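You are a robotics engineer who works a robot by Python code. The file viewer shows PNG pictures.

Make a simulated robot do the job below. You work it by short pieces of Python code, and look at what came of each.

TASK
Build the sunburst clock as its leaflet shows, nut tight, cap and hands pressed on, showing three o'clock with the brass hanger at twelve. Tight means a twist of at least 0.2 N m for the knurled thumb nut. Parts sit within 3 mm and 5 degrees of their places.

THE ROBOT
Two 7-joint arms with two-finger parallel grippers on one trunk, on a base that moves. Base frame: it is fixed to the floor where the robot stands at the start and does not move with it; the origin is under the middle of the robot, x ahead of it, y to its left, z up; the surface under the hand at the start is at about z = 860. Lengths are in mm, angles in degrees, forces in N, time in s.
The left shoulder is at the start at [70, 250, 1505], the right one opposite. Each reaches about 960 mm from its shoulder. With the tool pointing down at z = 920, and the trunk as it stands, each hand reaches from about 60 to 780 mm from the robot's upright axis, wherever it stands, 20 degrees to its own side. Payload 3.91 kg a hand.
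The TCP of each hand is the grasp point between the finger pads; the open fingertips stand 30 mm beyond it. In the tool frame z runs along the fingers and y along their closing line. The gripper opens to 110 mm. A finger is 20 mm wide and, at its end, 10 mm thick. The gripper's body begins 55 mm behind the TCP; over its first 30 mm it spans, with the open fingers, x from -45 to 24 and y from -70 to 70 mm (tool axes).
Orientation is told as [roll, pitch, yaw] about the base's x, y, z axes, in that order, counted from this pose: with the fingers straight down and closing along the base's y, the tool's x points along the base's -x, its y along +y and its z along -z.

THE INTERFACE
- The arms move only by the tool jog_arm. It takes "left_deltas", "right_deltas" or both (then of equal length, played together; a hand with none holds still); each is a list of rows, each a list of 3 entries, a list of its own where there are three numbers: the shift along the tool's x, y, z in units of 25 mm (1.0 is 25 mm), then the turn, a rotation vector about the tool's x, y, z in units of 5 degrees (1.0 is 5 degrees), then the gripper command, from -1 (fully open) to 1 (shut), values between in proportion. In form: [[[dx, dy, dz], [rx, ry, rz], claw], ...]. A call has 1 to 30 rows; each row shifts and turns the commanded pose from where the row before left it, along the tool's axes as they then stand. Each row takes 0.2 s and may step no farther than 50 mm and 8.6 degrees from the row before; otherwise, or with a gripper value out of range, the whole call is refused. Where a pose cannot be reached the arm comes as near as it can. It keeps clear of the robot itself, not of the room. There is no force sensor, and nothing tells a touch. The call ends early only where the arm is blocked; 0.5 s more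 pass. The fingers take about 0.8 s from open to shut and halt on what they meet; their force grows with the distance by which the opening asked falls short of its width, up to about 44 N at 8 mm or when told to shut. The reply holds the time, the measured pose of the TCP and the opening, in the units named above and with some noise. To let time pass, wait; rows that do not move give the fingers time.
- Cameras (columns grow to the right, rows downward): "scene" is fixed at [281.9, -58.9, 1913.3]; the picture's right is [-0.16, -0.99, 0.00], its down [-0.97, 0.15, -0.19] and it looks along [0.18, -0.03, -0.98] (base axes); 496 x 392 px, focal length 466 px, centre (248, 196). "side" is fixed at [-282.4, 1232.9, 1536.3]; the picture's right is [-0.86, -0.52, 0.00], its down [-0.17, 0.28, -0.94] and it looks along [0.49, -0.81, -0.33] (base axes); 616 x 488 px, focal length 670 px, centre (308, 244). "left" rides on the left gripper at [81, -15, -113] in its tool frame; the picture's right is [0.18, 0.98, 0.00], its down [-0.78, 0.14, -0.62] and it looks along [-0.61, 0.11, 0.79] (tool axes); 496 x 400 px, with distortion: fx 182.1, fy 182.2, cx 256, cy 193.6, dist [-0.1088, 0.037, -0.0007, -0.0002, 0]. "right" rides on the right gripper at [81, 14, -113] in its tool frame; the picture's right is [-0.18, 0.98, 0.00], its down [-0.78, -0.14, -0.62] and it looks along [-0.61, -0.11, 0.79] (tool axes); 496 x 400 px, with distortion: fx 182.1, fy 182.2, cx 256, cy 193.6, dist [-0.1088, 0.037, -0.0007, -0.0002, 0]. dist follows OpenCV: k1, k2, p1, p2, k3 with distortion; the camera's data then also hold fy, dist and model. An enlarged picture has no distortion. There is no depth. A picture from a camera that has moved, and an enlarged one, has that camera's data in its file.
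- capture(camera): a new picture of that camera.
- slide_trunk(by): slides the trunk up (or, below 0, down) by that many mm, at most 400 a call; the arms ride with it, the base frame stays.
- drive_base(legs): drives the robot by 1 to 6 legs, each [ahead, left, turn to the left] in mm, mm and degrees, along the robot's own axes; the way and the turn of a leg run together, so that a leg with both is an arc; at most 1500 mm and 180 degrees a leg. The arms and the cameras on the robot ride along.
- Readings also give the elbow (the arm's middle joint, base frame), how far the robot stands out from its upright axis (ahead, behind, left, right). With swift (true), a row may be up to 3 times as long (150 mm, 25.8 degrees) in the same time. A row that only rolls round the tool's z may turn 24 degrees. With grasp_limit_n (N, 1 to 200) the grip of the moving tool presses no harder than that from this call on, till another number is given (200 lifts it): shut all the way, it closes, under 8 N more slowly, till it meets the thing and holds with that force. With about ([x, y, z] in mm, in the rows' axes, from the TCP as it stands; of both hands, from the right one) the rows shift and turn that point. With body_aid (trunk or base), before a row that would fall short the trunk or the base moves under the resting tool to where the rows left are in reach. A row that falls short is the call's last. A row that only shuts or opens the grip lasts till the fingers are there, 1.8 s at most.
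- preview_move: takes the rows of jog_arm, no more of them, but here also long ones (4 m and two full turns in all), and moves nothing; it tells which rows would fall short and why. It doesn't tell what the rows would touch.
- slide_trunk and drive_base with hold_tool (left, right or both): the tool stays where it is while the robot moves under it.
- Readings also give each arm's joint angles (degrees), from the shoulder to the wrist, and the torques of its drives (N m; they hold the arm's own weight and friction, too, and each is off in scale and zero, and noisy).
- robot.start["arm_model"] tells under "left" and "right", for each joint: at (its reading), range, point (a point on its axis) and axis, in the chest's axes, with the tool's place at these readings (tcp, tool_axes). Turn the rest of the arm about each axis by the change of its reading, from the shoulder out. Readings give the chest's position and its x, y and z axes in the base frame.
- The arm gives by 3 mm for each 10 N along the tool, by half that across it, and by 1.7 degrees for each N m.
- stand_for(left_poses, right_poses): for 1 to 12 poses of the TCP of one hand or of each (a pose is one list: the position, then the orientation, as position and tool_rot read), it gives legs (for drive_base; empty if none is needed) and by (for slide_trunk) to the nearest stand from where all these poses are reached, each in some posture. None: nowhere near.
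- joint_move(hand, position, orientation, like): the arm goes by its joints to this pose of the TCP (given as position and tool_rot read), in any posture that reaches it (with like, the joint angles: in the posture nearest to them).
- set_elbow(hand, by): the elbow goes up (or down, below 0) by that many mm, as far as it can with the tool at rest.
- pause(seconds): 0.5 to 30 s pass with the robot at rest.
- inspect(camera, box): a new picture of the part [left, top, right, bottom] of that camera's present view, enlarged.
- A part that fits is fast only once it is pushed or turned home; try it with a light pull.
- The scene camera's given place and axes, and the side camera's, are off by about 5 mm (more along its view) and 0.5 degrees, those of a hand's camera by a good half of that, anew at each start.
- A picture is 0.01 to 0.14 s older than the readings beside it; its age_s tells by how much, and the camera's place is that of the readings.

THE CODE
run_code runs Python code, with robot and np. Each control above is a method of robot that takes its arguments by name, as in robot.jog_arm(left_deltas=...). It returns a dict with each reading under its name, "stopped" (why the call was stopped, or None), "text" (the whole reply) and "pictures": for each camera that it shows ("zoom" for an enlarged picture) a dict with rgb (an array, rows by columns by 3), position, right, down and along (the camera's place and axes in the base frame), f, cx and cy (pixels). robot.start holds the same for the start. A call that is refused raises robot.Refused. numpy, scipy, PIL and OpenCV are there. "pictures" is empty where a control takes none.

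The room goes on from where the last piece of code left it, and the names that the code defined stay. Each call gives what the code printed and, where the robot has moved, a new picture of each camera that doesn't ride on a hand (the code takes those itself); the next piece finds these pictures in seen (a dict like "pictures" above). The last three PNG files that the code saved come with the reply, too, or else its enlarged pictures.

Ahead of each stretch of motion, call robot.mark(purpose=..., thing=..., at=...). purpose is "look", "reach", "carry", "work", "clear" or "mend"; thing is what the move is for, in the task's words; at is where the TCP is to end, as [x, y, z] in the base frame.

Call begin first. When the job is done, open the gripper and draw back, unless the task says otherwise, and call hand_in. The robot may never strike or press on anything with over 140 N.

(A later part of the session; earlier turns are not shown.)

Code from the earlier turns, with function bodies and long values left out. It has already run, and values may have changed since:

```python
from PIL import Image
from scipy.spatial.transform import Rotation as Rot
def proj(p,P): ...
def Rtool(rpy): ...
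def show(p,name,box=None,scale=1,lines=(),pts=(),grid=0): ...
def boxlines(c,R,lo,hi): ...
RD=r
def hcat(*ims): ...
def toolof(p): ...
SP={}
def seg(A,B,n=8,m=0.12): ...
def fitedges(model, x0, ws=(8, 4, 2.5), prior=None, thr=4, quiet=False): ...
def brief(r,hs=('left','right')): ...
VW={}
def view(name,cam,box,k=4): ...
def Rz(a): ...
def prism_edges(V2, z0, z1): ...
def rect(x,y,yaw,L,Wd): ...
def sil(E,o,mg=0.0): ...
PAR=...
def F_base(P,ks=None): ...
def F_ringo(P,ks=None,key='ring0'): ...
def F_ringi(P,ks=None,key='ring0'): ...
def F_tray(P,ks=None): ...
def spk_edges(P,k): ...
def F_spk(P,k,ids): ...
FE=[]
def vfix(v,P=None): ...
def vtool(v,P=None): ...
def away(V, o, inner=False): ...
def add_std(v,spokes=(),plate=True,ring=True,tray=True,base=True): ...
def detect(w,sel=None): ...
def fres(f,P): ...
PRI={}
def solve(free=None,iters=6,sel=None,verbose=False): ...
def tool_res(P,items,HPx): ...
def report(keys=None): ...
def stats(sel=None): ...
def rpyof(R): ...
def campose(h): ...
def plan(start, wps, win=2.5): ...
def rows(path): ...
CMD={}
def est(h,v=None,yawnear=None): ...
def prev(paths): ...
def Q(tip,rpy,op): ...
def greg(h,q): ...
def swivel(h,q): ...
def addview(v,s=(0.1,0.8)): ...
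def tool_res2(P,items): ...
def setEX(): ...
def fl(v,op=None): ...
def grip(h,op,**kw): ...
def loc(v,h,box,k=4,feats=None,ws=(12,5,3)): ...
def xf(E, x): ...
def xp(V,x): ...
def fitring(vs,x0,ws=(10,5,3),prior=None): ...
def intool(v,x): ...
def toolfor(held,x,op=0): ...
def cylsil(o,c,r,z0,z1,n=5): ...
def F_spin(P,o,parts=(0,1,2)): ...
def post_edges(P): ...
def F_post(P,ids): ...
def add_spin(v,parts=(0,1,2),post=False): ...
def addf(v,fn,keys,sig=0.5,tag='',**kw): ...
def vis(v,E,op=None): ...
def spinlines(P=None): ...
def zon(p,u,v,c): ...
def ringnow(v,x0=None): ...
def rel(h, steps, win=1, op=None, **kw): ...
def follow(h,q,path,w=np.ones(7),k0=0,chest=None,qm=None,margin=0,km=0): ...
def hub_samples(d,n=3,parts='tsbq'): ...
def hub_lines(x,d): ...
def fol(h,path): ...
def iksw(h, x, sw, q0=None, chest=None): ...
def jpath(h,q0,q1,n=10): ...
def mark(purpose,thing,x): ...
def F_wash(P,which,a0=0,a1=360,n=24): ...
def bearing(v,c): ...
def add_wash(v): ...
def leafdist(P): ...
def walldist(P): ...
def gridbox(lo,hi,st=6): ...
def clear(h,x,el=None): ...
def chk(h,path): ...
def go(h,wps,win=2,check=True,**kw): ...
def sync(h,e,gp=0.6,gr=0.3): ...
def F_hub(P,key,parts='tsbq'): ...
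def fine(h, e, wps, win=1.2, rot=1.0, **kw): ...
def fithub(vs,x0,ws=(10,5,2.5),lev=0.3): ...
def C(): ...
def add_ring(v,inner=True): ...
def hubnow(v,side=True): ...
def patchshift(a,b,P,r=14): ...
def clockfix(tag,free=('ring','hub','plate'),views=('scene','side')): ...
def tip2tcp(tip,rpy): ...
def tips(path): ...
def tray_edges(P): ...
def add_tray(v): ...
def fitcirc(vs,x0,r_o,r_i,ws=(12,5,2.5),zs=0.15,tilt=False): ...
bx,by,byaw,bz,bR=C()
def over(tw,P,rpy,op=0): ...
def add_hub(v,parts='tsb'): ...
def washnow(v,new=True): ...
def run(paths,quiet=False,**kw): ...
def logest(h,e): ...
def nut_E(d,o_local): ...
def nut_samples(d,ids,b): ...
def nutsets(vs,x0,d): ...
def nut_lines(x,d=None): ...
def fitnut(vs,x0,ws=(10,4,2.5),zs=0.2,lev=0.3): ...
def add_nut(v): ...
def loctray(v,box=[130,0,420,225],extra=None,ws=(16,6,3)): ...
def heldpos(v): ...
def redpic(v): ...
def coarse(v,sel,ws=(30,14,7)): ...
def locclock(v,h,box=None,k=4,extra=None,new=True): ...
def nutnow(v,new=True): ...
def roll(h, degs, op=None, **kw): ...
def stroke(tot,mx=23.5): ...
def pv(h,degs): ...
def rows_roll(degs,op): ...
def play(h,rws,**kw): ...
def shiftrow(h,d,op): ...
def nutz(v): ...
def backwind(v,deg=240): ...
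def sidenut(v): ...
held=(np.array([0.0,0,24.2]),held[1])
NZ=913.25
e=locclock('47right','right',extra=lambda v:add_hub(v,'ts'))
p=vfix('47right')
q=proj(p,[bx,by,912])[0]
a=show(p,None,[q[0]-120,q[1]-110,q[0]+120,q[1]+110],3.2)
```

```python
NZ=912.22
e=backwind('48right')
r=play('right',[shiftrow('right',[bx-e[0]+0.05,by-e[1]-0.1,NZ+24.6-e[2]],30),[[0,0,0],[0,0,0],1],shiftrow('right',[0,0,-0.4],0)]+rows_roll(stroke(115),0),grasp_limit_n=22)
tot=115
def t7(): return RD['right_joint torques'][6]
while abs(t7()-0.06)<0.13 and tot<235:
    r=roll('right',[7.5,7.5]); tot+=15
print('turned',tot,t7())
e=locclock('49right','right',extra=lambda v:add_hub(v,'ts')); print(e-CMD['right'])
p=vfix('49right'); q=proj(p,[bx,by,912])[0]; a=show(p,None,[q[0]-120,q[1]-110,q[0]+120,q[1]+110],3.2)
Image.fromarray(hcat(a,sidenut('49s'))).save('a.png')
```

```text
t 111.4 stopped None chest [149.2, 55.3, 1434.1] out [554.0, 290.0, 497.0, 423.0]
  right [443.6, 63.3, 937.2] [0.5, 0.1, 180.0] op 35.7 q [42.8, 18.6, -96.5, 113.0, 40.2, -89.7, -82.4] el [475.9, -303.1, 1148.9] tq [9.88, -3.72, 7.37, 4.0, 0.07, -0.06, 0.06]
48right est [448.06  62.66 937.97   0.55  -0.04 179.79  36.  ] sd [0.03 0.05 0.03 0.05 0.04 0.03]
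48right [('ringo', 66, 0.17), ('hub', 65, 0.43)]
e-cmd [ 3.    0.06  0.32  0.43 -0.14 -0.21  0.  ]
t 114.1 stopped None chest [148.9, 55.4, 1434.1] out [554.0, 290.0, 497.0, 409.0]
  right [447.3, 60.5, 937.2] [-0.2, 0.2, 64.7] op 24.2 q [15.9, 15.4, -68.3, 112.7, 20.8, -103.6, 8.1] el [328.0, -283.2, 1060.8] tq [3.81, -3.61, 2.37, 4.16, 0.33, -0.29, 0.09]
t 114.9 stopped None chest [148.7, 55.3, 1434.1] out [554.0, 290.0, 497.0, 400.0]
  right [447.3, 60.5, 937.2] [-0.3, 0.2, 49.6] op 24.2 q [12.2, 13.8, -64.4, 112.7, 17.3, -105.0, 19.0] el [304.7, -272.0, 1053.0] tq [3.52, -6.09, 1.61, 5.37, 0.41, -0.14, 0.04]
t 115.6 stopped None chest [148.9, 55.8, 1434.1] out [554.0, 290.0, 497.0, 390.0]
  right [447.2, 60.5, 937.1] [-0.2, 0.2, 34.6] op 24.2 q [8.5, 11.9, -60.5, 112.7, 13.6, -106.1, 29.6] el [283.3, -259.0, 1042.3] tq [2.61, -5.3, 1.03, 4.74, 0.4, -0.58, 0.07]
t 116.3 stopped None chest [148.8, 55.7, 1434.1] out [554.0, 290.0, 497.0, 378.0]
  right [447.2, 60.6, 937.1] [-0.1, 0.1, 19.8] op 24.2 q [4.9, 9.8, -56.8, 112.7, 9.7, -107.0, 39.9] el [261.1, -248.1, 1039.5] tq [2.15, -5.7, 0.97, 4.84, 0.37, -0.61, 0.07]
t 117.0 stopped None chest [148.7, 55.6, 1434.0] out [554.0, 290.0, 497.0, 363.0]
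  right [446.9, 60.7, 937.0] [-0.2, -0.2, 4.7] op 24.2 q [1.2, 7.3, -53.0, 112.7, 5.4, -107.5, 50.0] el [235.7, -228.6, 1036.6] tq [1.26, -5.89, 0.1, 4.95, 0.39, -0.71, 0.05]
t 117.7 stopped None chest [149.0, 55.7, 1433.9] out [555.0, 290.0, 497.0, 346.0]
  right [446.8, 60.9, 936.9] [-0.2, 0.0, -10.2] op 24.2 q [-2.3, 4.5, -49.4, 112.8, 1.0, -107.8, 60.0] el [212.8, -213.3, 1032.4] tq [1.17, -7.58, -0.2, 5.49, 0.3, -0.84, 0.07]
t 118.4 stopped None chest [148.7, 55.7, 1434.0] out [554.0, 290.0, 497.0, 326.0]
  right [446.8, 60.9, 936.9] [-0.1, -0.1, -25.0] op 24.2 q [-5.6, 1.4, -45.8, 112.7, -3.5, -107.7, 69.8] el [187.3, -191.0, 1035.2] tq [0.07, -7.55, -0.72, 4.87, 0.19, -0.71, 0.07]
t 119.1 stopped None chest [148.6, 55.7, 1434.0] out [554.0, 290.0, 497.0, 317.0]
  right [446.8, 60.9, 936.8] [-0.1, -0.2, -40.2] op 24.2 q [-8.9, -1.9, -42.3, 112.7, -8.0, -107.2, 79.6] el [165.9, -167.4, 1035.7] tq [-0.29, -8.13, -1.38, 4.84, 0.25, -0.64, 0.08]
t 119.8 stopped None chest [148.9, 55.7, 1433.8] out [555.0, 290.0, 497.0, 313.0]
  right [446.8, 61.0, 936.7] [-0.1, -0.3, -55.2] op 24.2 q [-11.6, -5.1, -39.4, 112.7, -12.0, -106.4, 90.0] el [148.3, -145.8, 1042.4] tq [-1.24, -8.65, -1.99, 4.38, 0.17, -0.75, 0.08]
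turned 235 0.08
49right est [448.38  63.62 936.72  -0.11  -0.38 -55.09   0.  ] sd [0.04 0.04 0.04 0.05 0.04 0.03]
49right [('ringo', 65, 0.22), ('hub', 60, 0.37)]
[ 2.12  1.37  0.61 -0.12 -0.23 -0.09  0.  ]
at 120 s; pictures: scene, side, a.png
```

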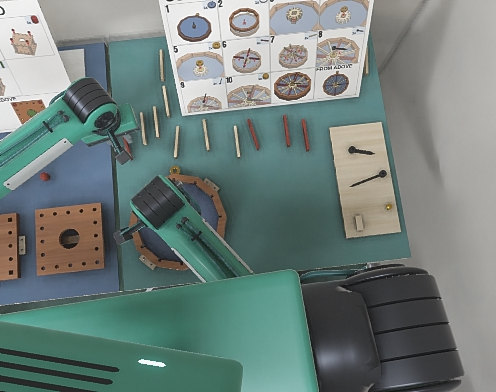

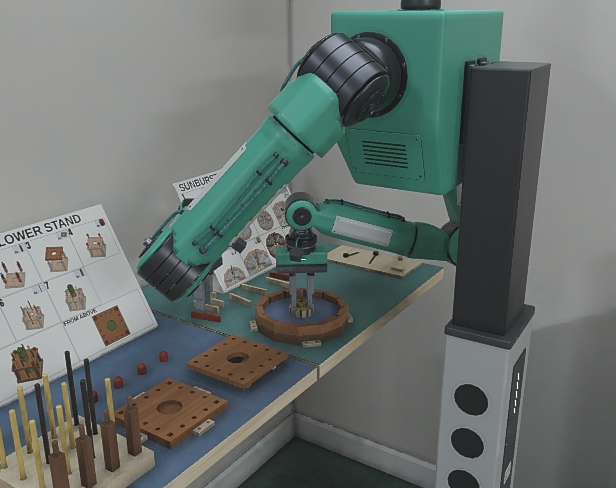

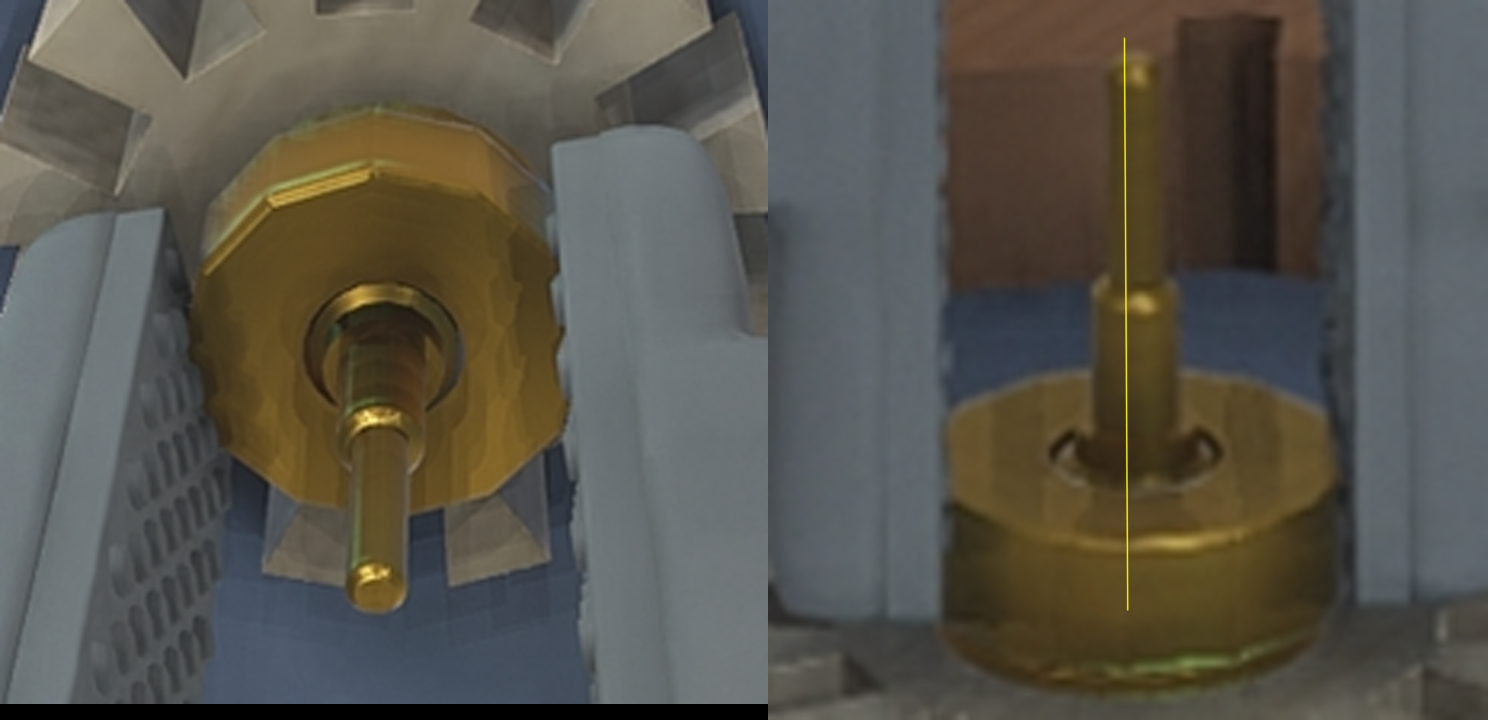

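```python
NZ=911.3
e=backwind('50right',120)
r=play('right',[shiftrow('right',[bx-e[0],by-e[1],NZ+24.6-e[2]],30),[[0,0,0],[0,0,0],1]]+rows_roll([6,8,6],0),grasp_limit_n=24)
tot=20
while abs(t7()-0.06)<0.13 and tot<115:
    r=roll('right',[7.5,7.5]); tot+=15
print('turned',tot,t7())
e=locclock('51right','right',extra=lambda v:add_hub(v,'ts')); print(e-CMD['right'])
p=vfix('51right'); q=proj(p,[bx,by,912])[0]; a=show(p,None,[q[0]-120,q[1]-110,q[0]+120,q[1]+110],3.2)
Image.fromarray(hcat(a,sidenut('51s'))).save('a.png')
```

```text
t 122.1 stopped None chest [148.1, 56.9, 1434.4] out [554.0, 290.0, 497.0, 407.0]
  right [445.5, 62.7, 937.0] [-0.1, 0.4, 65.2] op 36.3 q [15.5, 15.1, -68.0, 112.5, 20.4, -103.9, 7.3] el [327.4, -281.4, 1057.2] tq [5.5, -5.74, 4.19, 5.22, 0.03, 0.09, 0.06]
50right est [448.    60.99 936.84  -0.1    0.25  65.03  36.  ] sd [0.05 0.03 0.04 0.04 0.05 0.03]
50right [('ringo', 65, 0.21), ('hub', 64, 0.21)]
e-cmd [ 1.73 -1.27  0.74  0.04  0.19  0.03  0.  ]
t 123.8 stopped None chest [148.2, 56.6, 1434.5] out [554.0, 290.0, 496.0, 395.0]
  right [447.5, 63.9, 935.8] [-0.1, 0.0, 44.6] op 25.6 q [10.5, 12.8, -62.7, 112.4, 15.4, -105.2, 22.0] el [298.0, -266.0, 1050.2] tq [3.35, -6.4, 1.58, 5.39, 0.4, 0.0, 0.07]
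t 124.5 stopped None chest [148.1, 56.8, 1434.5] out [554.0, 290.0, 497.0, 384.0]
  right [447.5, 63.8, 935.7] [-0.2, 0.0, 30.0] op 25.6 q [6.9, 10.9, -59.0, 112.3, 11.6, -106.2, 32.2] el [272.3, -254.5, 1041.1] tq [2.42, -7.08, 0.66, 5.21, 0.49, -0.08, 0.06]
t 125.2 stopped None chest [149.0, 55.3, 1434.5] out [555.0, 290.0, 497.0, 371.0]
  right [447.5, 63.6, 935.7] [-0.4, -0.3, 14.7] op 25.6 q [3.2, 8.6, -55.2, 112.5, 7.2, -107.0, 42.8] el [245.7, -236.4, 1037.6] tq [1.64, -8.31, -0.67, 6.17, 0.61, -0.35, 0.1]
t 126.0 stopped None chest [148.9, 55.2, 1434.5] out [555.0, 290.0, 497.0, 356.0]
  right [448.0, 62.8, 936.0] [-0.4, -0.4, -0.1] op 25.6 q [-0.3, 6.0, -51.6, 112.4, 3.0, -107.5, 52.8] el [227.2, -222.3, 1037.0] tq [0.92, -8.49, -1.54, 6.13, 0.68, -0.18, 0.11]
t 126.8 stopped None chest [148.1, 56.6, 1433.9] out [554.0, 290.0, 497.0, 339.0]
  right [448.0, 62.6, 936.0] [-0.5, -0.4, -15.2] op 25.6 q [-3.3, 3.4, -48.2, 112.4, -0.8, -107.8, 63.3] el [206.1, -202.0, 1034.7] tq [1.35, -9.26, -1.06, 5.78, 0.48, -0.07, 0.12]
t 127.5 stopped None chest [146.8, 56.3, 1434.1] out [554.0, 290.0, 497.0, 321.0]
  right [445.9, 64.2, 935.3] [-0.5, -0.6, -29.8] op 25.9 q [-6.5, 0.2, -44.9, 112.3, -5.4, -107.7, 72.8] el [184.8, -180.7, 1037.2] tq [1.64, -10.71, -1.43, 5.88, 0.39, 0.32, 0.23]
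turned 95 0.23
51right est [448.02  63.33 935.66  -0.55  -0.67 -29.86   0.  ] sd [0.04 0.05 0.04 0.05 0.04 0.03]
51right [('ringo', 65, 0.11), ('hub', 53, 0.51)]
[ 0.54 -0.35  0.5  -0.5  -0.53  0.14  0.  ]
at 127 s; pictures: scene, side, a.png
```

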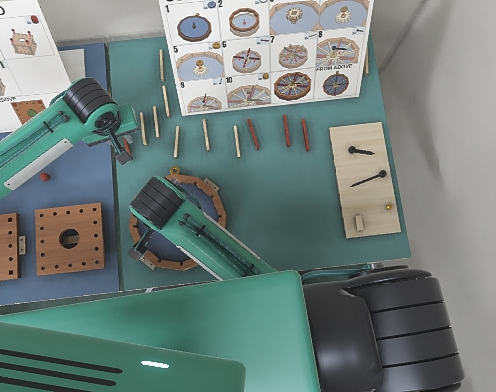

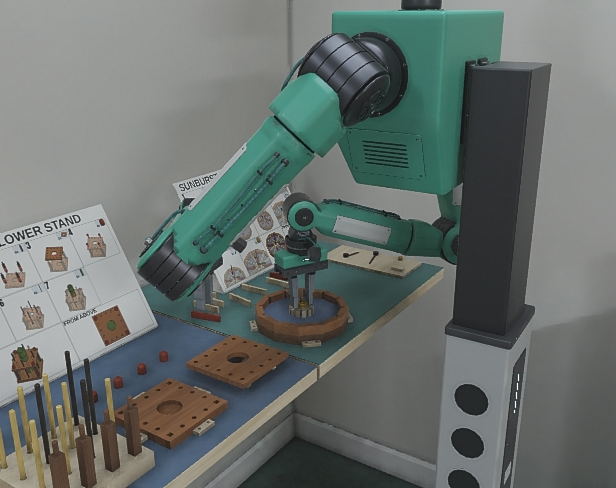

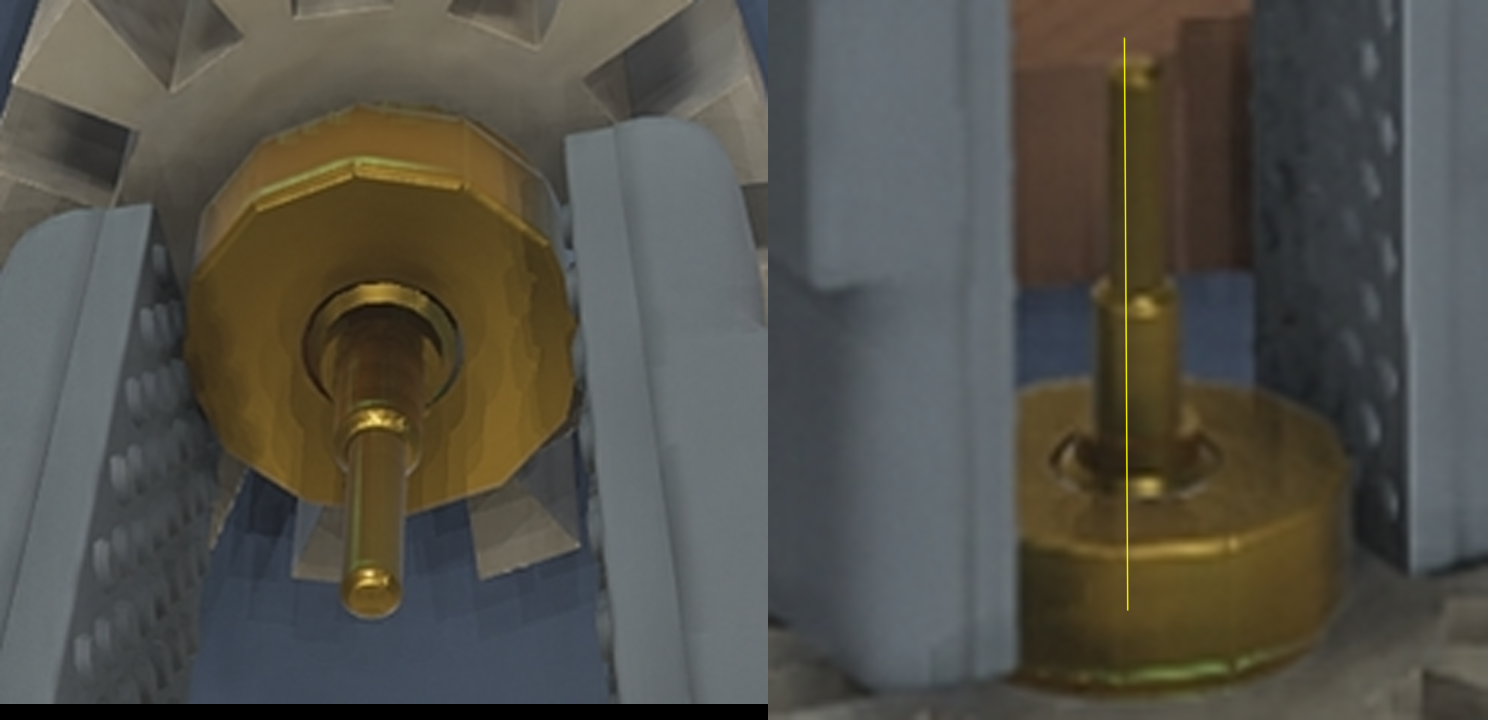

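```python
tot=0
while t7()-0.06<0.32 and tot<36:
    r=roll('right',[3,3],grasp_limit_n=38); tot+=6
print('turned',tot,t7())
e=locclock('52right','right',extra=lambda v:add_hub(v,'ts')); print(e-CMD['right'])
p=vfix('52right'); q=proj(p,[bx,by,912])[0]; a=show(p,None,[q[0]-120,q[1]-110,q[0]+120,q[1]+110],3.2)
Image.fromarray(hcat(a,sidenut('52s'))).save('a.png')
```

```text
t 128.3 stopped None chest [147.9, 54.6, 1434.0] out [554.0, 290.0, 496.0, 319.0]
  right [445.4, 64.6, 935.1] [-0.6, -0.2, -36.0] op 25.8 q [-7.9, -1.3, -43.3, 112.2, -7.2, -107.5, 76.9] el [172.6, -174.0, 1036.2] tq [1.56, -10.62, -1.62, 4.86, 0.36, 0.43, 0.19]
t 129.2 stopped None chest [148.2, 55.0, 1433.9] out [554.0, 290.0, 497.0, 317.0]
  right [445.9, 64.7, 935.1] [-0.3, -0.5, -41.9] op 25.6 q [-9.2, -2.6, -42.0, 112.2, -9.1, -107.1, 80.8] el [167.0, -164.5, 1037.1] tq [1.41, -10.28, -2.0, 6.34, 0.25, 0.37, 0.13]
t 129.8 stopped None chest [148.1, 55.9, 1432.9] out [554.0, 290.0, 497.0, 315.0]
  right [446.7, 63.9, 936.4] [-0.4, -0.4, -47.8] op 25.1 q [-10.0, -3.6, -40.9, 112.2, -10.0, -106.9, 85.0] el [161.4, -155.3, 1038.4] tq [1.82, -10.86, -2.09, 6.13, 0.21, 0.44, 0.04]
t 130.7 stopped None chest [148.2, 56.1, 1433.0] out [554.0, 290.0, 497.0, 313.0]
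  right [446.8, 64.0, 936.4] [-0.4, -0.2, -54.1] op 24.2 q [-11.3, -5.2, -39.4, 112.2, -11.9, -106.5, 89.1] el [152.6, -147.1, 1042.6] tq [0.88, -9.65, -1.68, 4.74, 0.0, -0.37, 0.07]
t 131.4 stopped None chest [147.8, 56.0, 1432.9] out [554.0, 290.0, 497.0, 315.0]
  right [446.3, 63.4, 936.2] [-0.1, -0.4, -59.5] op 24.1 q [-12.5, -6.5, -38.3, 112.3, -13.7, -106.0, 92.6] el [143.6, -138.6, 1046.2] tq [0.41, -9.81, -1.1, 4.83, -0.06, -0.11, 0.33]
t 132.1 stopped None chest [148.0, 56.2, 1432.9] out [554.0, 290.0, 497.0, 316.0]
  right [446.2, 63.6, 936.1] [-0.1, -0.6, -65.2] op 24.1 q [-13.6, -8.0, -37.0, 112.3, -15.4, -105.5, 96.3] el [135.4, -128.6, 1046.1] tq [-0.07, -10.02, -1.92, 5.08, 0.04, -0.01, 0.44]
turned 36 0.44
52right est [448.4   64.14 935.46  -0.16  -0.52 -63.95   0.  ] sd [0.05 0.04 0.04 0.05 0.04 0.03]
52right [('ringo', 64, 0.16), ('hub', 52, 0.55)]
[ 0.93  0.47  0.29 -0.2  -0.38  2.05  0.  ]
at 132 s; pictures: scene, side, a.png
```

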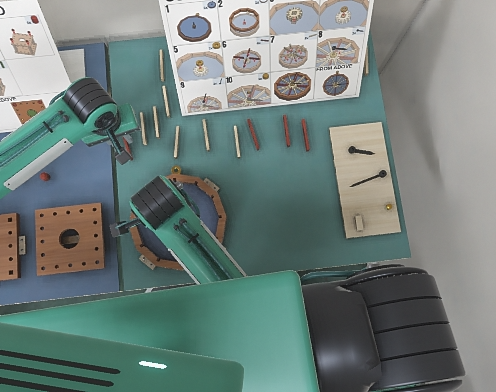

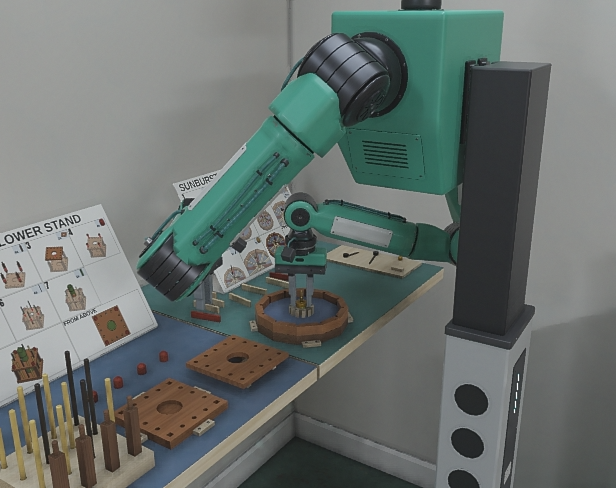

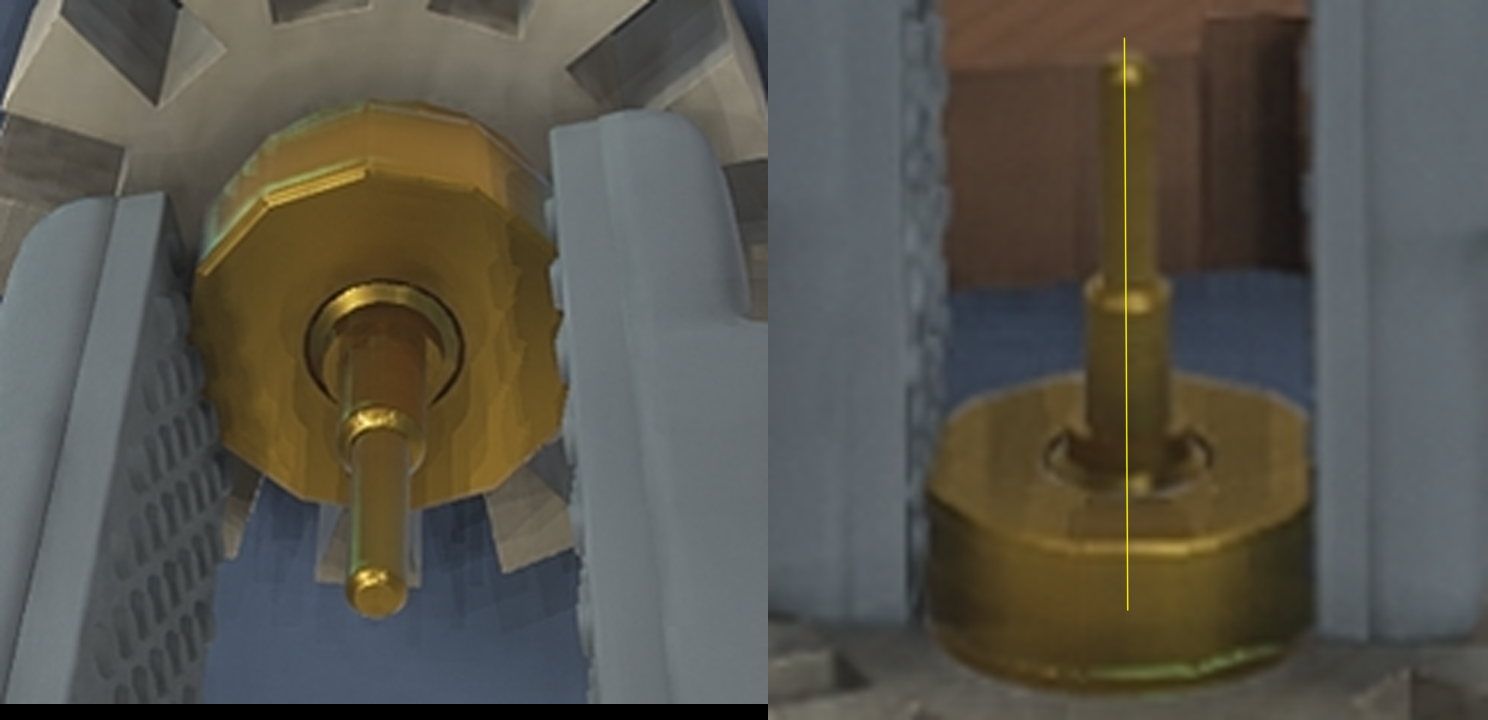

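```python
mark('clear','knurled thumb nut',CMD['right']+[0,0,48,0,0,0,0])
r=grip('right',38,grasp_limit_n=200); brief(r,['right'])
CMD['right'][:3]+=[1.2,-0.2,0.2]
ZT=858.45; SH=16.0
s=CMD['right'].copy(); up=s.copy(); up[2]+=50; up[5]+=10
x=PAR['R2']; t=Q([x[0],x[1],ZT+SH+8],[0,0,x[2]],22); m=up+(t-up)*0.2; m[2]=up[2]; m[6]=38
pw=plan(s,[(up,22),(m,38),(t,38)],win=2); print(np.c_[tips(pw)-[bx,by,0],pw[:,5:]].round(0)); o=chk('right',pw)
for k in ['R1','R2','R3','R4','L1','L2','L3','L4','L5','L6','L7','L8']: print(k,PAR[k])
```

```text
t 132.8 stopped None chest [148.1, 56.2, 1432.9] out [554.0, 290.0, 497.0, 316.0]
  right [445.9, 63.3, 935.8] [-0.3, -0.5, -66.2] op 37.9 q [-13.9, -8.2, -36.8, 112.3, -15.7, -105.4, 97.0] el [137.8, -124.6, 1046.9] tq [0.48, -10.25, -2.37, 5.47, 0.03, 0.14, 0.09]
[[  -0.    1.  903.  -66.   38.]
 [  -0.    1.  909.  -65.   38.]
 [  -0.    1.  925.  -62.   38.]
 [   2.   -2.  944.  -57.   38.]
 [  14.  -15.  953.  -51.   38.]
 [  34.  -37.  951.  -43.   37.]
 [  55.  -59.  944.  -36.   36.]
 [  75.  -82.  933.  -28.   34.]
 [  96. -104.  923.  -21.   31.]
 [ 116. -127.  913.  -14.   29.]
 [ 137. -149.  903.   -6.   27.]
 [ 157. -171.  893.    1.   24.]
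 [ 173. -188.  885.    7.   23.]
 [ 178. -194.  882.    9.   22.]]
right elbow y [-126. -128. -130. -141. -160. -183. -208. -235. -261. -286. -309. -324. -329.] 
  end q [ 12.  21. -32. 100.  25. -98.  25.] swivel -32.0 q min [ -14.   -8.  -39.  100.  -15. -115.   25.] max [ 12.  21. -30. 118.  25. -98.  96.]
  clear {'fing': 55, 'body': 59, 'flange': 91, 'cam': 154, 'wrist': 103, 'arm': 138} lowest tip 882.4
R1 [647.22 160.51  10.21]
R2 [ 626.94 -131.47    8.83]
R3 [ 623.87 -208.76   -2.25]
R4 [ 607.33 -250.37   -1.1 ]
L1 [679.87 118.37  -0.78]
L2 [690.06  86.58  -0.49]
L3 [737.18  57.66   1.42]
L4 [830.09  57.01  -4.29]
L5 [635.07  45.76 -11.87]
L6 [641.8  -23.19   0.  ]
L7 [614.9  -91.54  -1.71]
L8 [ 768.97 -426.89  -10.22]
at 133 s; pictures: scene, side
```

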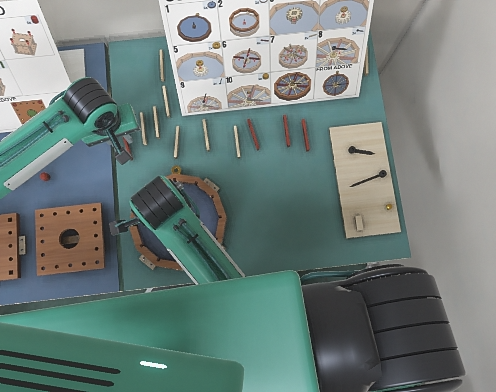

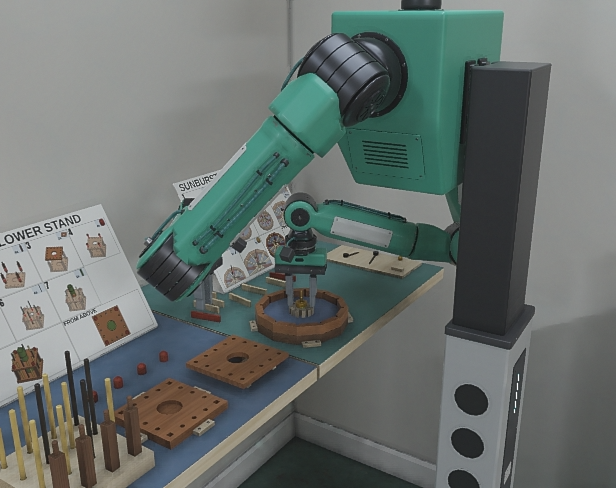

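```python
t=Q([x[0],x[1],ZT+SH+12],[0,0,x[2]],22); tg=Q([x[0],x[1],ZT+5.5],[0,0,x[2]],22); m=up+(t-up)*0.2; m[2]=up[2]; m[6]=38
mark('reach','red ray',tg)
pw=plan(s,[(up,22),(m,38),(t,38),(t-[0,0,6,0,0,0,0],7),(tg,10)],win=2); print((tips(pw)-[x[0],x[1],ZT+SH]).round(0)[-7:])
r=run({'right':pw})
v='53right'; p=view(v,'right',[120,0,420,225],4); Image.fromarray(p['rgb']).save('a.png')
PAR['ring'][2]-=1.2; PAR['hub'][3]-=1.2; PAR['plate'][2]-=1.2
clockfix('53'); Image.fromarray(hcat(VW['53scene']['rgb'],VW['53side']['rgb'])).save('b.png')
```

```text
[[-47.  52.  34.]
 [-27.  30.  25.]
 [-10.  10.  16.]
 [ -1.   1.   7.]
 [ -0.   0.  -1.]
 [ -0.   0.  -8.]
 [  0.   0. -10.]]
16 rows
t 136.6 stopped None chest [149.4, 56.1, 1433.8] out [554.0, 290.0, 496.0, 460.0]
  right [625.7, -133.1, 896.9] [-0.1, 0.1, 8.6] op 22.5 q [11.5, 20.4, -31.8, 97.3, 23.3, -96.0, 24.0] el [305.0, -322.6, 1068.5] tq [8.08, 1.26, 4.82, 5.35, 0.12, -0.03, 0.05]
ring [448.58  63.01  -3.38 900.94 105.61  89.86]  sd [0.02 0.03 0.08 0.03 0.   0.  ]
hub [448.69  62.94 901.03  -3.79]  sd [0.03 0.03 0.04 0.07]
plate [448.91  62.62  -3.41 885.12  89.12]  sd [0.05 0.06 0.   0.   0.  ]
at 137 s; pictures: scene, side, a.png, b.png
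```

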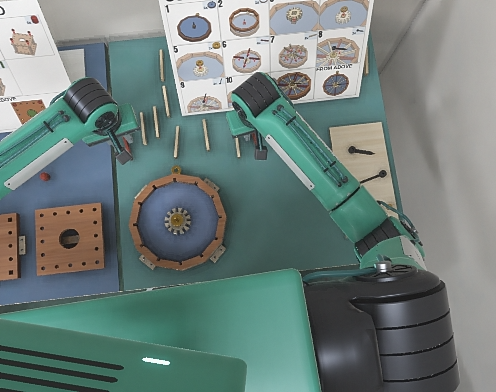

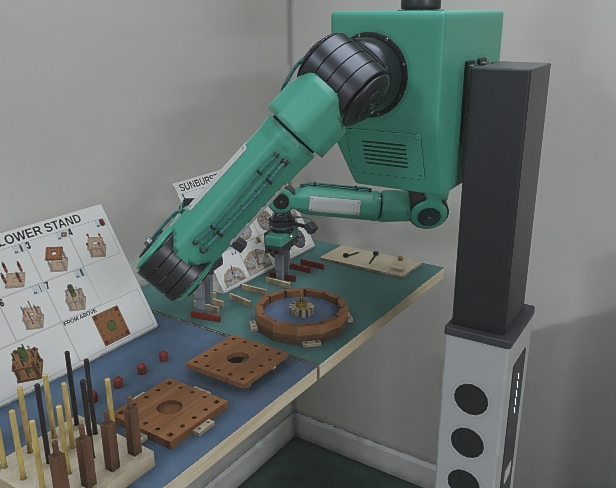

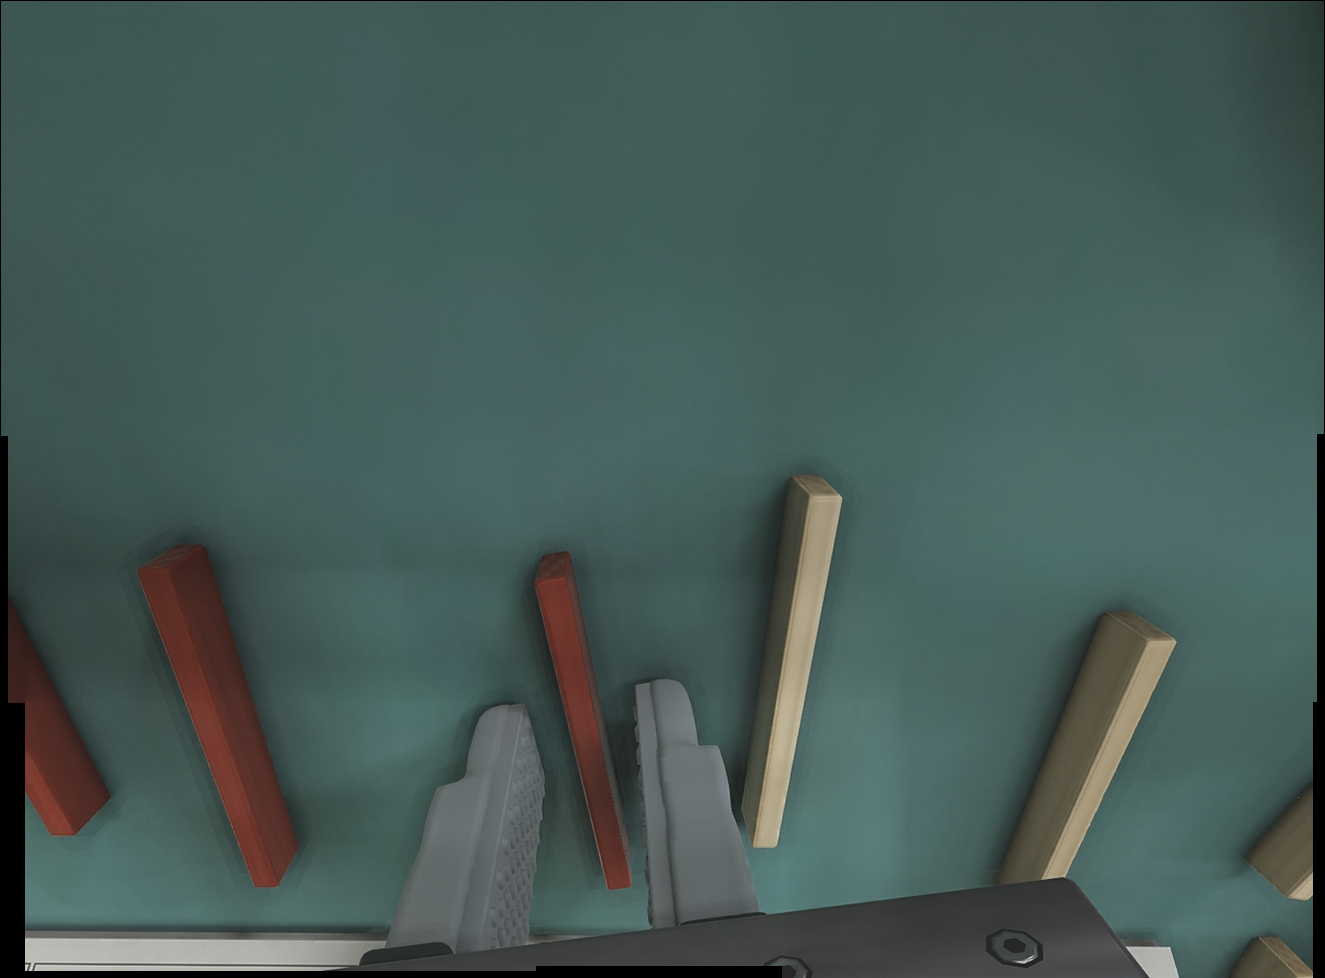

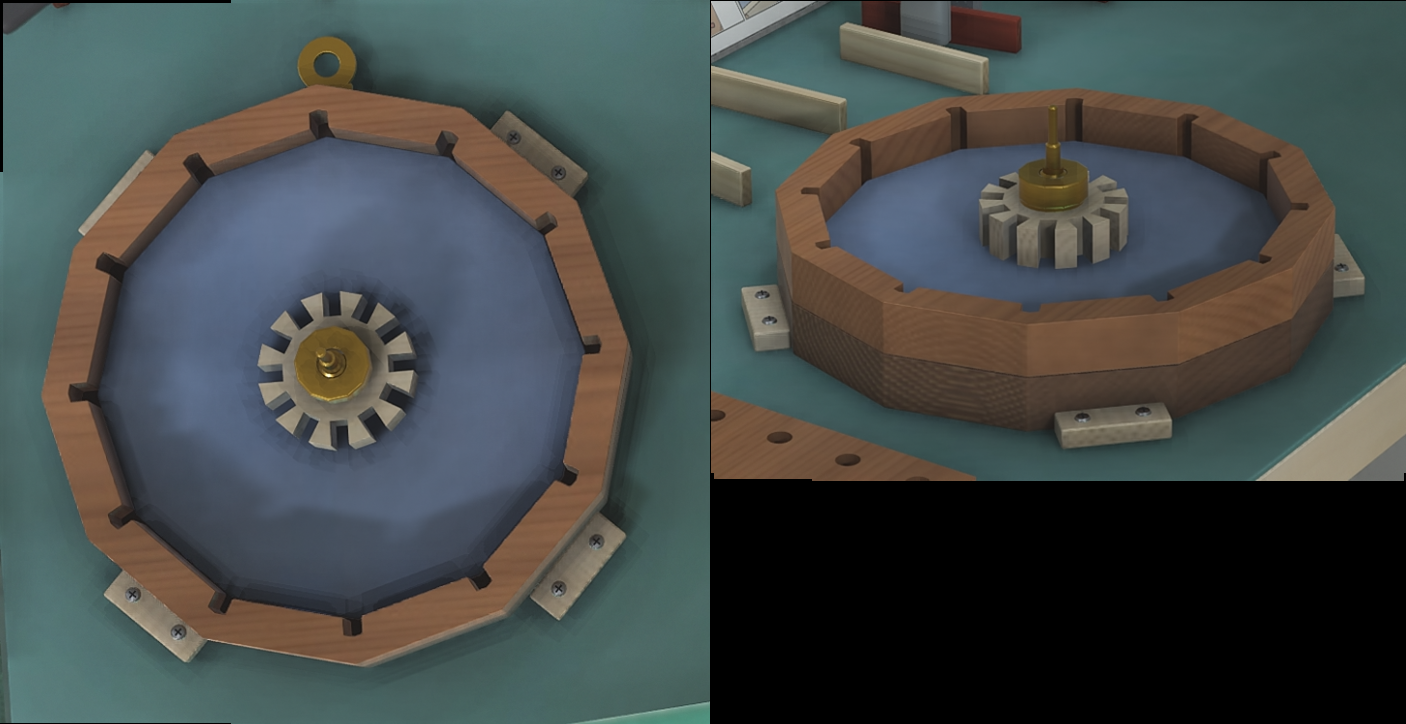

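```python
PAR['zt'][:]=ZT+0.45; PAR['spk'][:]=[74.62,5.57,15.1]
LEFT=set(SP)
def locspokes(v,h,box=None,new=True,keys=None):
    if new: view(v,h,box or [120,0,400,225],4)
    FE[:]=[f for f in FE if f['v']!=v]; PAR.pop('d'+v,None); addview(v); PRI['d'+v]=(PRI['d'+v][0],np.repeat([0.15,1.2],3))
    c=toolof(VW[v])[0]; ks=keys or [k for k in LEFT if np.linalg.norm(PAR[k][:2]-c[:2])<125]
    add_std(v,ks,plate=False,ring=False,tray=False)
    coarse(v,lambda f:True,ws=(14,8))
    for w in(5,2.5): detect(w,lambda f:f['v']==v); solve(['d'+v],4)
    e=est(h,v); print(v,'est',e,'sd',solve.sd['d'+v],'e-cmd',(e-CMD[h])[:6]); stats(lambda f:f['v']==v); logest(h,e); return e
def spk_lines(x):
    return boxlines(x[:3],Rot.from_euler('xyz',x[3:6],degrees=True).as_matrix(),-PAR['spk']/2,PAR['spk']/2)
def spk_world(k): return np.r_[PAR[k][:2],ZT+8,0,0,PAR[k][2]]
e=locspokes(v,'right',new=False)
a=show(vfix(v),None,[400,450,900,950],1.5,spk_lines(spk_world('R2'))+spk_lines(spk_world('L7')))
# notch shape from an earlier clear view
PS={k:x.copy() for k,x in PAR.items()}; PS['ring']=np.array([448.81,62.47,-2.1,900.93,105.61,89.86]); p=vfix('33right')
def notch(k,d,ring):
    wn,r1,r2=d; R=Rz(ring[2]-30*k); return np.array([[88.9,wn/2,0],[r1,wn/2,0],[r2,0,0],[r1,-wn/2,0],[88.9,-wn/2,0]])@R.T+ring[[0,1,3]]
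b=show(p,None,[640,140,740,240],7.5,[notch(2,(6.4,94,95),PS['ring'])]); Image.fromarray(hcat(a,b)).save('a.png')
```

```text
53right est [ 625.86 -132.21  895.33    0.02    0.01    8.58   22.  ] sd [0.03 0.1  0.03 0.07 0.04 0.04] e-cmd [-1.08 -0.74 -0.62  0.02  0.01 -0.24]
53right [('L7', 19, 0.56), ('R4', 10, 0.2), ('L6', 16, 0.22), ('R3', 24, 0.29), ('R2', 24, 0.75)]
at 137 s; pictures: a.png
```

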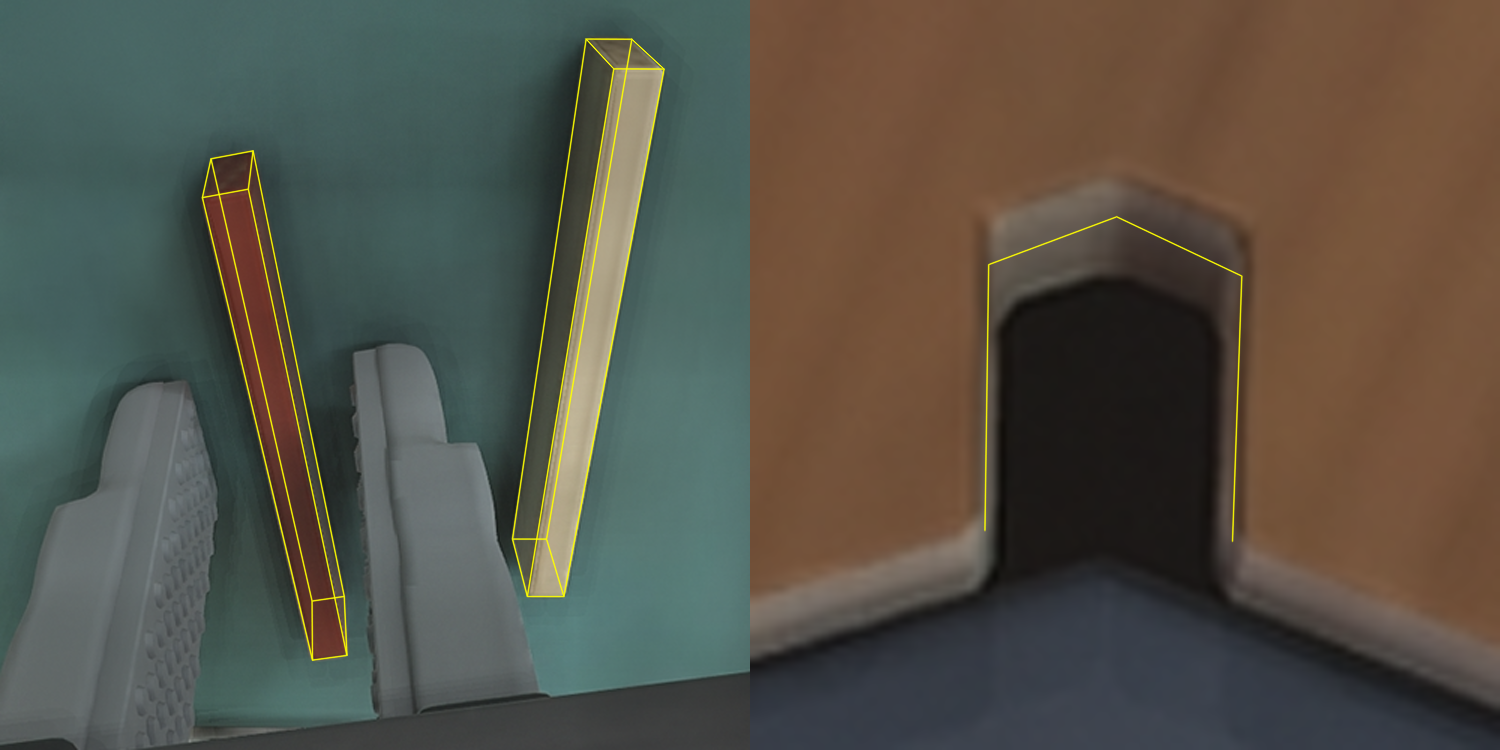

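```python
HELD={}
def fitspoke(v,x0,prior_sd,ws=(8,4,2.5),vs=()):
    # x0: centre and roll pitch yaw in the base frame; priors are in the ray's own axes
    R0_=Rot.from_euler('xyz',x0[3:6],degrees=True).as_matrix(); L,Wd,H=PAR['spk']; EE=prism_edges(rect(0,0,0,L,Wd),-H/2,H/2); sets=[]
    for u in (v,)+tuple(vs):
        p=vfix(u); ol=R0_.T@(p['position']-x0[:3]); ids=sil(EE,ol)
        E=np.vstack([seg(EE[i][0],EE[i][1],*((24,0.03) if np.linalg.norm(EE[i][0]-EE[i][1])>30 else (4,0.25))) for i in ids])
        E=E[vis(u,xf(E,x0))]; sets.append((p,E))
    def X(d): return np.r_[x0[:3]+R0_@d[:3],Rot.from_matrix(R0_@Rot.from_rotvec(np.radians(d[3:])).as_matrix()).as_euler('xyz',degrees=True)]
    d=fitedges(lambda d:[(p,xf(E,X(d))) for p,E in sets],np.zeros(6),ws,prior=lambda d:d/np.array(prior_sd)*0.3,thr=3)
    return X(d),d
def pick(h,k,e,v,zc=None):
    # centre on the ray with a short step while the fingers start to close, then grip
    R=Rtool(e[3:6]); t=R.T@(spk_world(k)[:3]-e[:3]); print('ray in tool',t,'tip over table',tips([e])[0][2]-ZT)
    dz=np.clip(ZT+4.5-tips([e])[0][2],-2,2); d=R@np.array([0,t[1],0])+[0,0,dz]; dy=PAR[k][2]-e[5]
    r=rel(h,[([*d,0,0,dy,14],3)],win=0,quiet=True)
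    r=grip(h,0); brief(r,[h]); LEFT.discard(k)
    return heldfit(h,k,v)
def heldfit(h,k,v):
    ks=[j for j in LEFT if np.linalg.norm(PAR[j][:2]-PAR[k][:2])<125]
    if ks: e=locspokes(v,h,keys=ks)
    else: view(v,h,[120,0,400,225],4); addview(v); e=est(h,v)
    c,R=vtool(v); x0=spk_world(k); t=R.T@(x0[:3]-c); t[1]=0; x0[:3]=c+R@t; x0[5]=e[5]
    x,d=fitspoke(v,x0,[1.5,0.5,0.25 if ks else 1,0.3,0.15,0.5]); HELD[h]=intool(v,x); print('held',x,d,'\n in tool',HELD[h][0],rpyof(HELD[h][1].T))
    p=vfix(v); q=proj(p,x[:3])[0]; show(p,h+'.png',[q[0]-170,q[1]-230,q[0]+170,q[1]+170],2,spk_lines(x)); return e
e=pick('right','R2',e,'54right')
v='55left'; eL=locspokes(v,'left'); sync('left',eL,0.4,0.3); x=PAR['R1']
tg=Q([x[0],x[1],ZT+5],[0,0,x[2]],22); mark('reach','red ray',tg)
r=go('left',[(tg,11)],win=1.5)
eL=locspokes('56left','left'); eL=pick('left','R1',eL,'57left')
```

```text
ray in tool [-1.18  0.56 28.88] tip over table 4.884121234075337
t 137.9 stopped None chest [149.4, 56.1, 1433.7] out [554.0, 290.0, 496.0, 460.0]
  right [625.9, -131.4, 895.9] [0.0, 0.1, 9.1] op 4.9 q [11.6, 20.3, -32.0, 97.2, 23.4, -96.1, 23.6] el [307.6, -323.3, 1063.1] tq [8.76, 0.8, 4.75, 5.48, 0.05, -0.02, 0.07]
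54right est [ 625.89 -131.24  895.46    0.07    0.16    9.08    0.  ] sd [0.04 0.11 0.03 0.07 0.05 0.04] e-cmd [-0.97 -0.32 -0.11  0.07  0.16  0.01]
54right [('L7', 24, 0.41), ('R4', 9, 0.15), ('L6', 16, 0.24), ('R3', 24, 0.29)]
n [25] of [25] mad px 0.09
held [ 626.92 -131.18  866.5     1.79    0.11    8.84] [ 0.03 -0.15  0.05  1.79  0.1  -0.25] 
 in tool [-1.11 -0.15 28.96] [-1.72  0.06  0.25]
55left est [645.94 162.21 924.68  -0.17  -0.04  10.39  22.  ] sd [0.09 0.1  0.04 0.15 0.11 0.16] e-cmd [-1.27  1.7  -1.32 -0.17 -0.04  0.18]
55left [('L1', 24, 0.29), ('L2', 24, 0.22), ('L5', 24, 0.29), ('R1', 24, 0.63)]
  tracking error [-1.27  1.7  -1.32 -0.17 -0.04  0.18]
left elbow y [470. 469. 466. 464. 464.] 
  end q [ 35.  26. -67.  91.  42. -85.  67.] swivel 57.0 q min [ 35.  26. -67.  91.  42. -88.  67.] max [ 36.  27. -66.  94.  43. -85.  68.]
  clear {'fing': 85, 'body': 71, 'flange': 107, 'cam': 165, 'wrist': 112, 'arm': 131} lowest tip 863.4
5 rows
t 139.9 stopped None chest [149.4, 56.1, 1433.8] out [555.0, 290.0, 488.0, 460.0]
  left [645.8, 160.0, 895.7] [-0.1, 0.0, 10.5] op 22.3 q [34.7, 25.6, -66.6, 90.9, 41.6, -84.7, 67.4] el [431.4, 463.7, 1132.9] tq [14.91, 1.54, 4.7, 5.26, -0.14, -0.15, 0.13]
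56left est [646.57 159.87 895.9   -0.18  -0.05  10.41  22.  ] sd [0.09 0.12 0.05 0.11 0.07 0.15] e-cmd [-0.64 -0.64  0.45 -0.18 -0.05  0.2 ]
56left [('L1', 19, 0.51), ('L2', 18, 0.34), ('L5', 15, 0.09), ('R1', 23, 0.47)]
ray in tool [-0.72  0.61 29.45] tip over table 5.450704287035819
t 141.3 stopped None chest [149.4, 56.1, 1433.8] out [556.0, 290.0, 488.0, 460.0]
  left [645.9, 159.8, 895.8] [0.0, 0.1, 10.0] op 4.7 q [34.8, 25.5, -66.8, 90.7, 41.7, -84.7, 66.9] el [432.5, 461.2, 1138.0] tq [15.11, 1.95, 4.91, 5.25, -0.02, -0.07, 0.11]
57left est [646.42 159.7  894.7   -0.19   0.08   9.94   0.  ] sd [0.11 0.13 0.06 0.15 0.08 0.24] e-cmd [-0.69 -1.4   0.2  -0.19  0.08 -0.07]
57left [('L1', 19, 0.43), ('L2', 18, 0.28), ('L5', 14, 0.13)]
n [25] of [25] mad px 0.14
held [647.29 159.9  866.46  -1.31   0.07  10.17] [-0.03  0.14  0.01 -1.31  0.07  0.23] 
 in tool [-0.93  0.14 28.23] [ 1.12  0.02 -0.23]
at 141 s; pictures: scene, side, right.png, left.png
```

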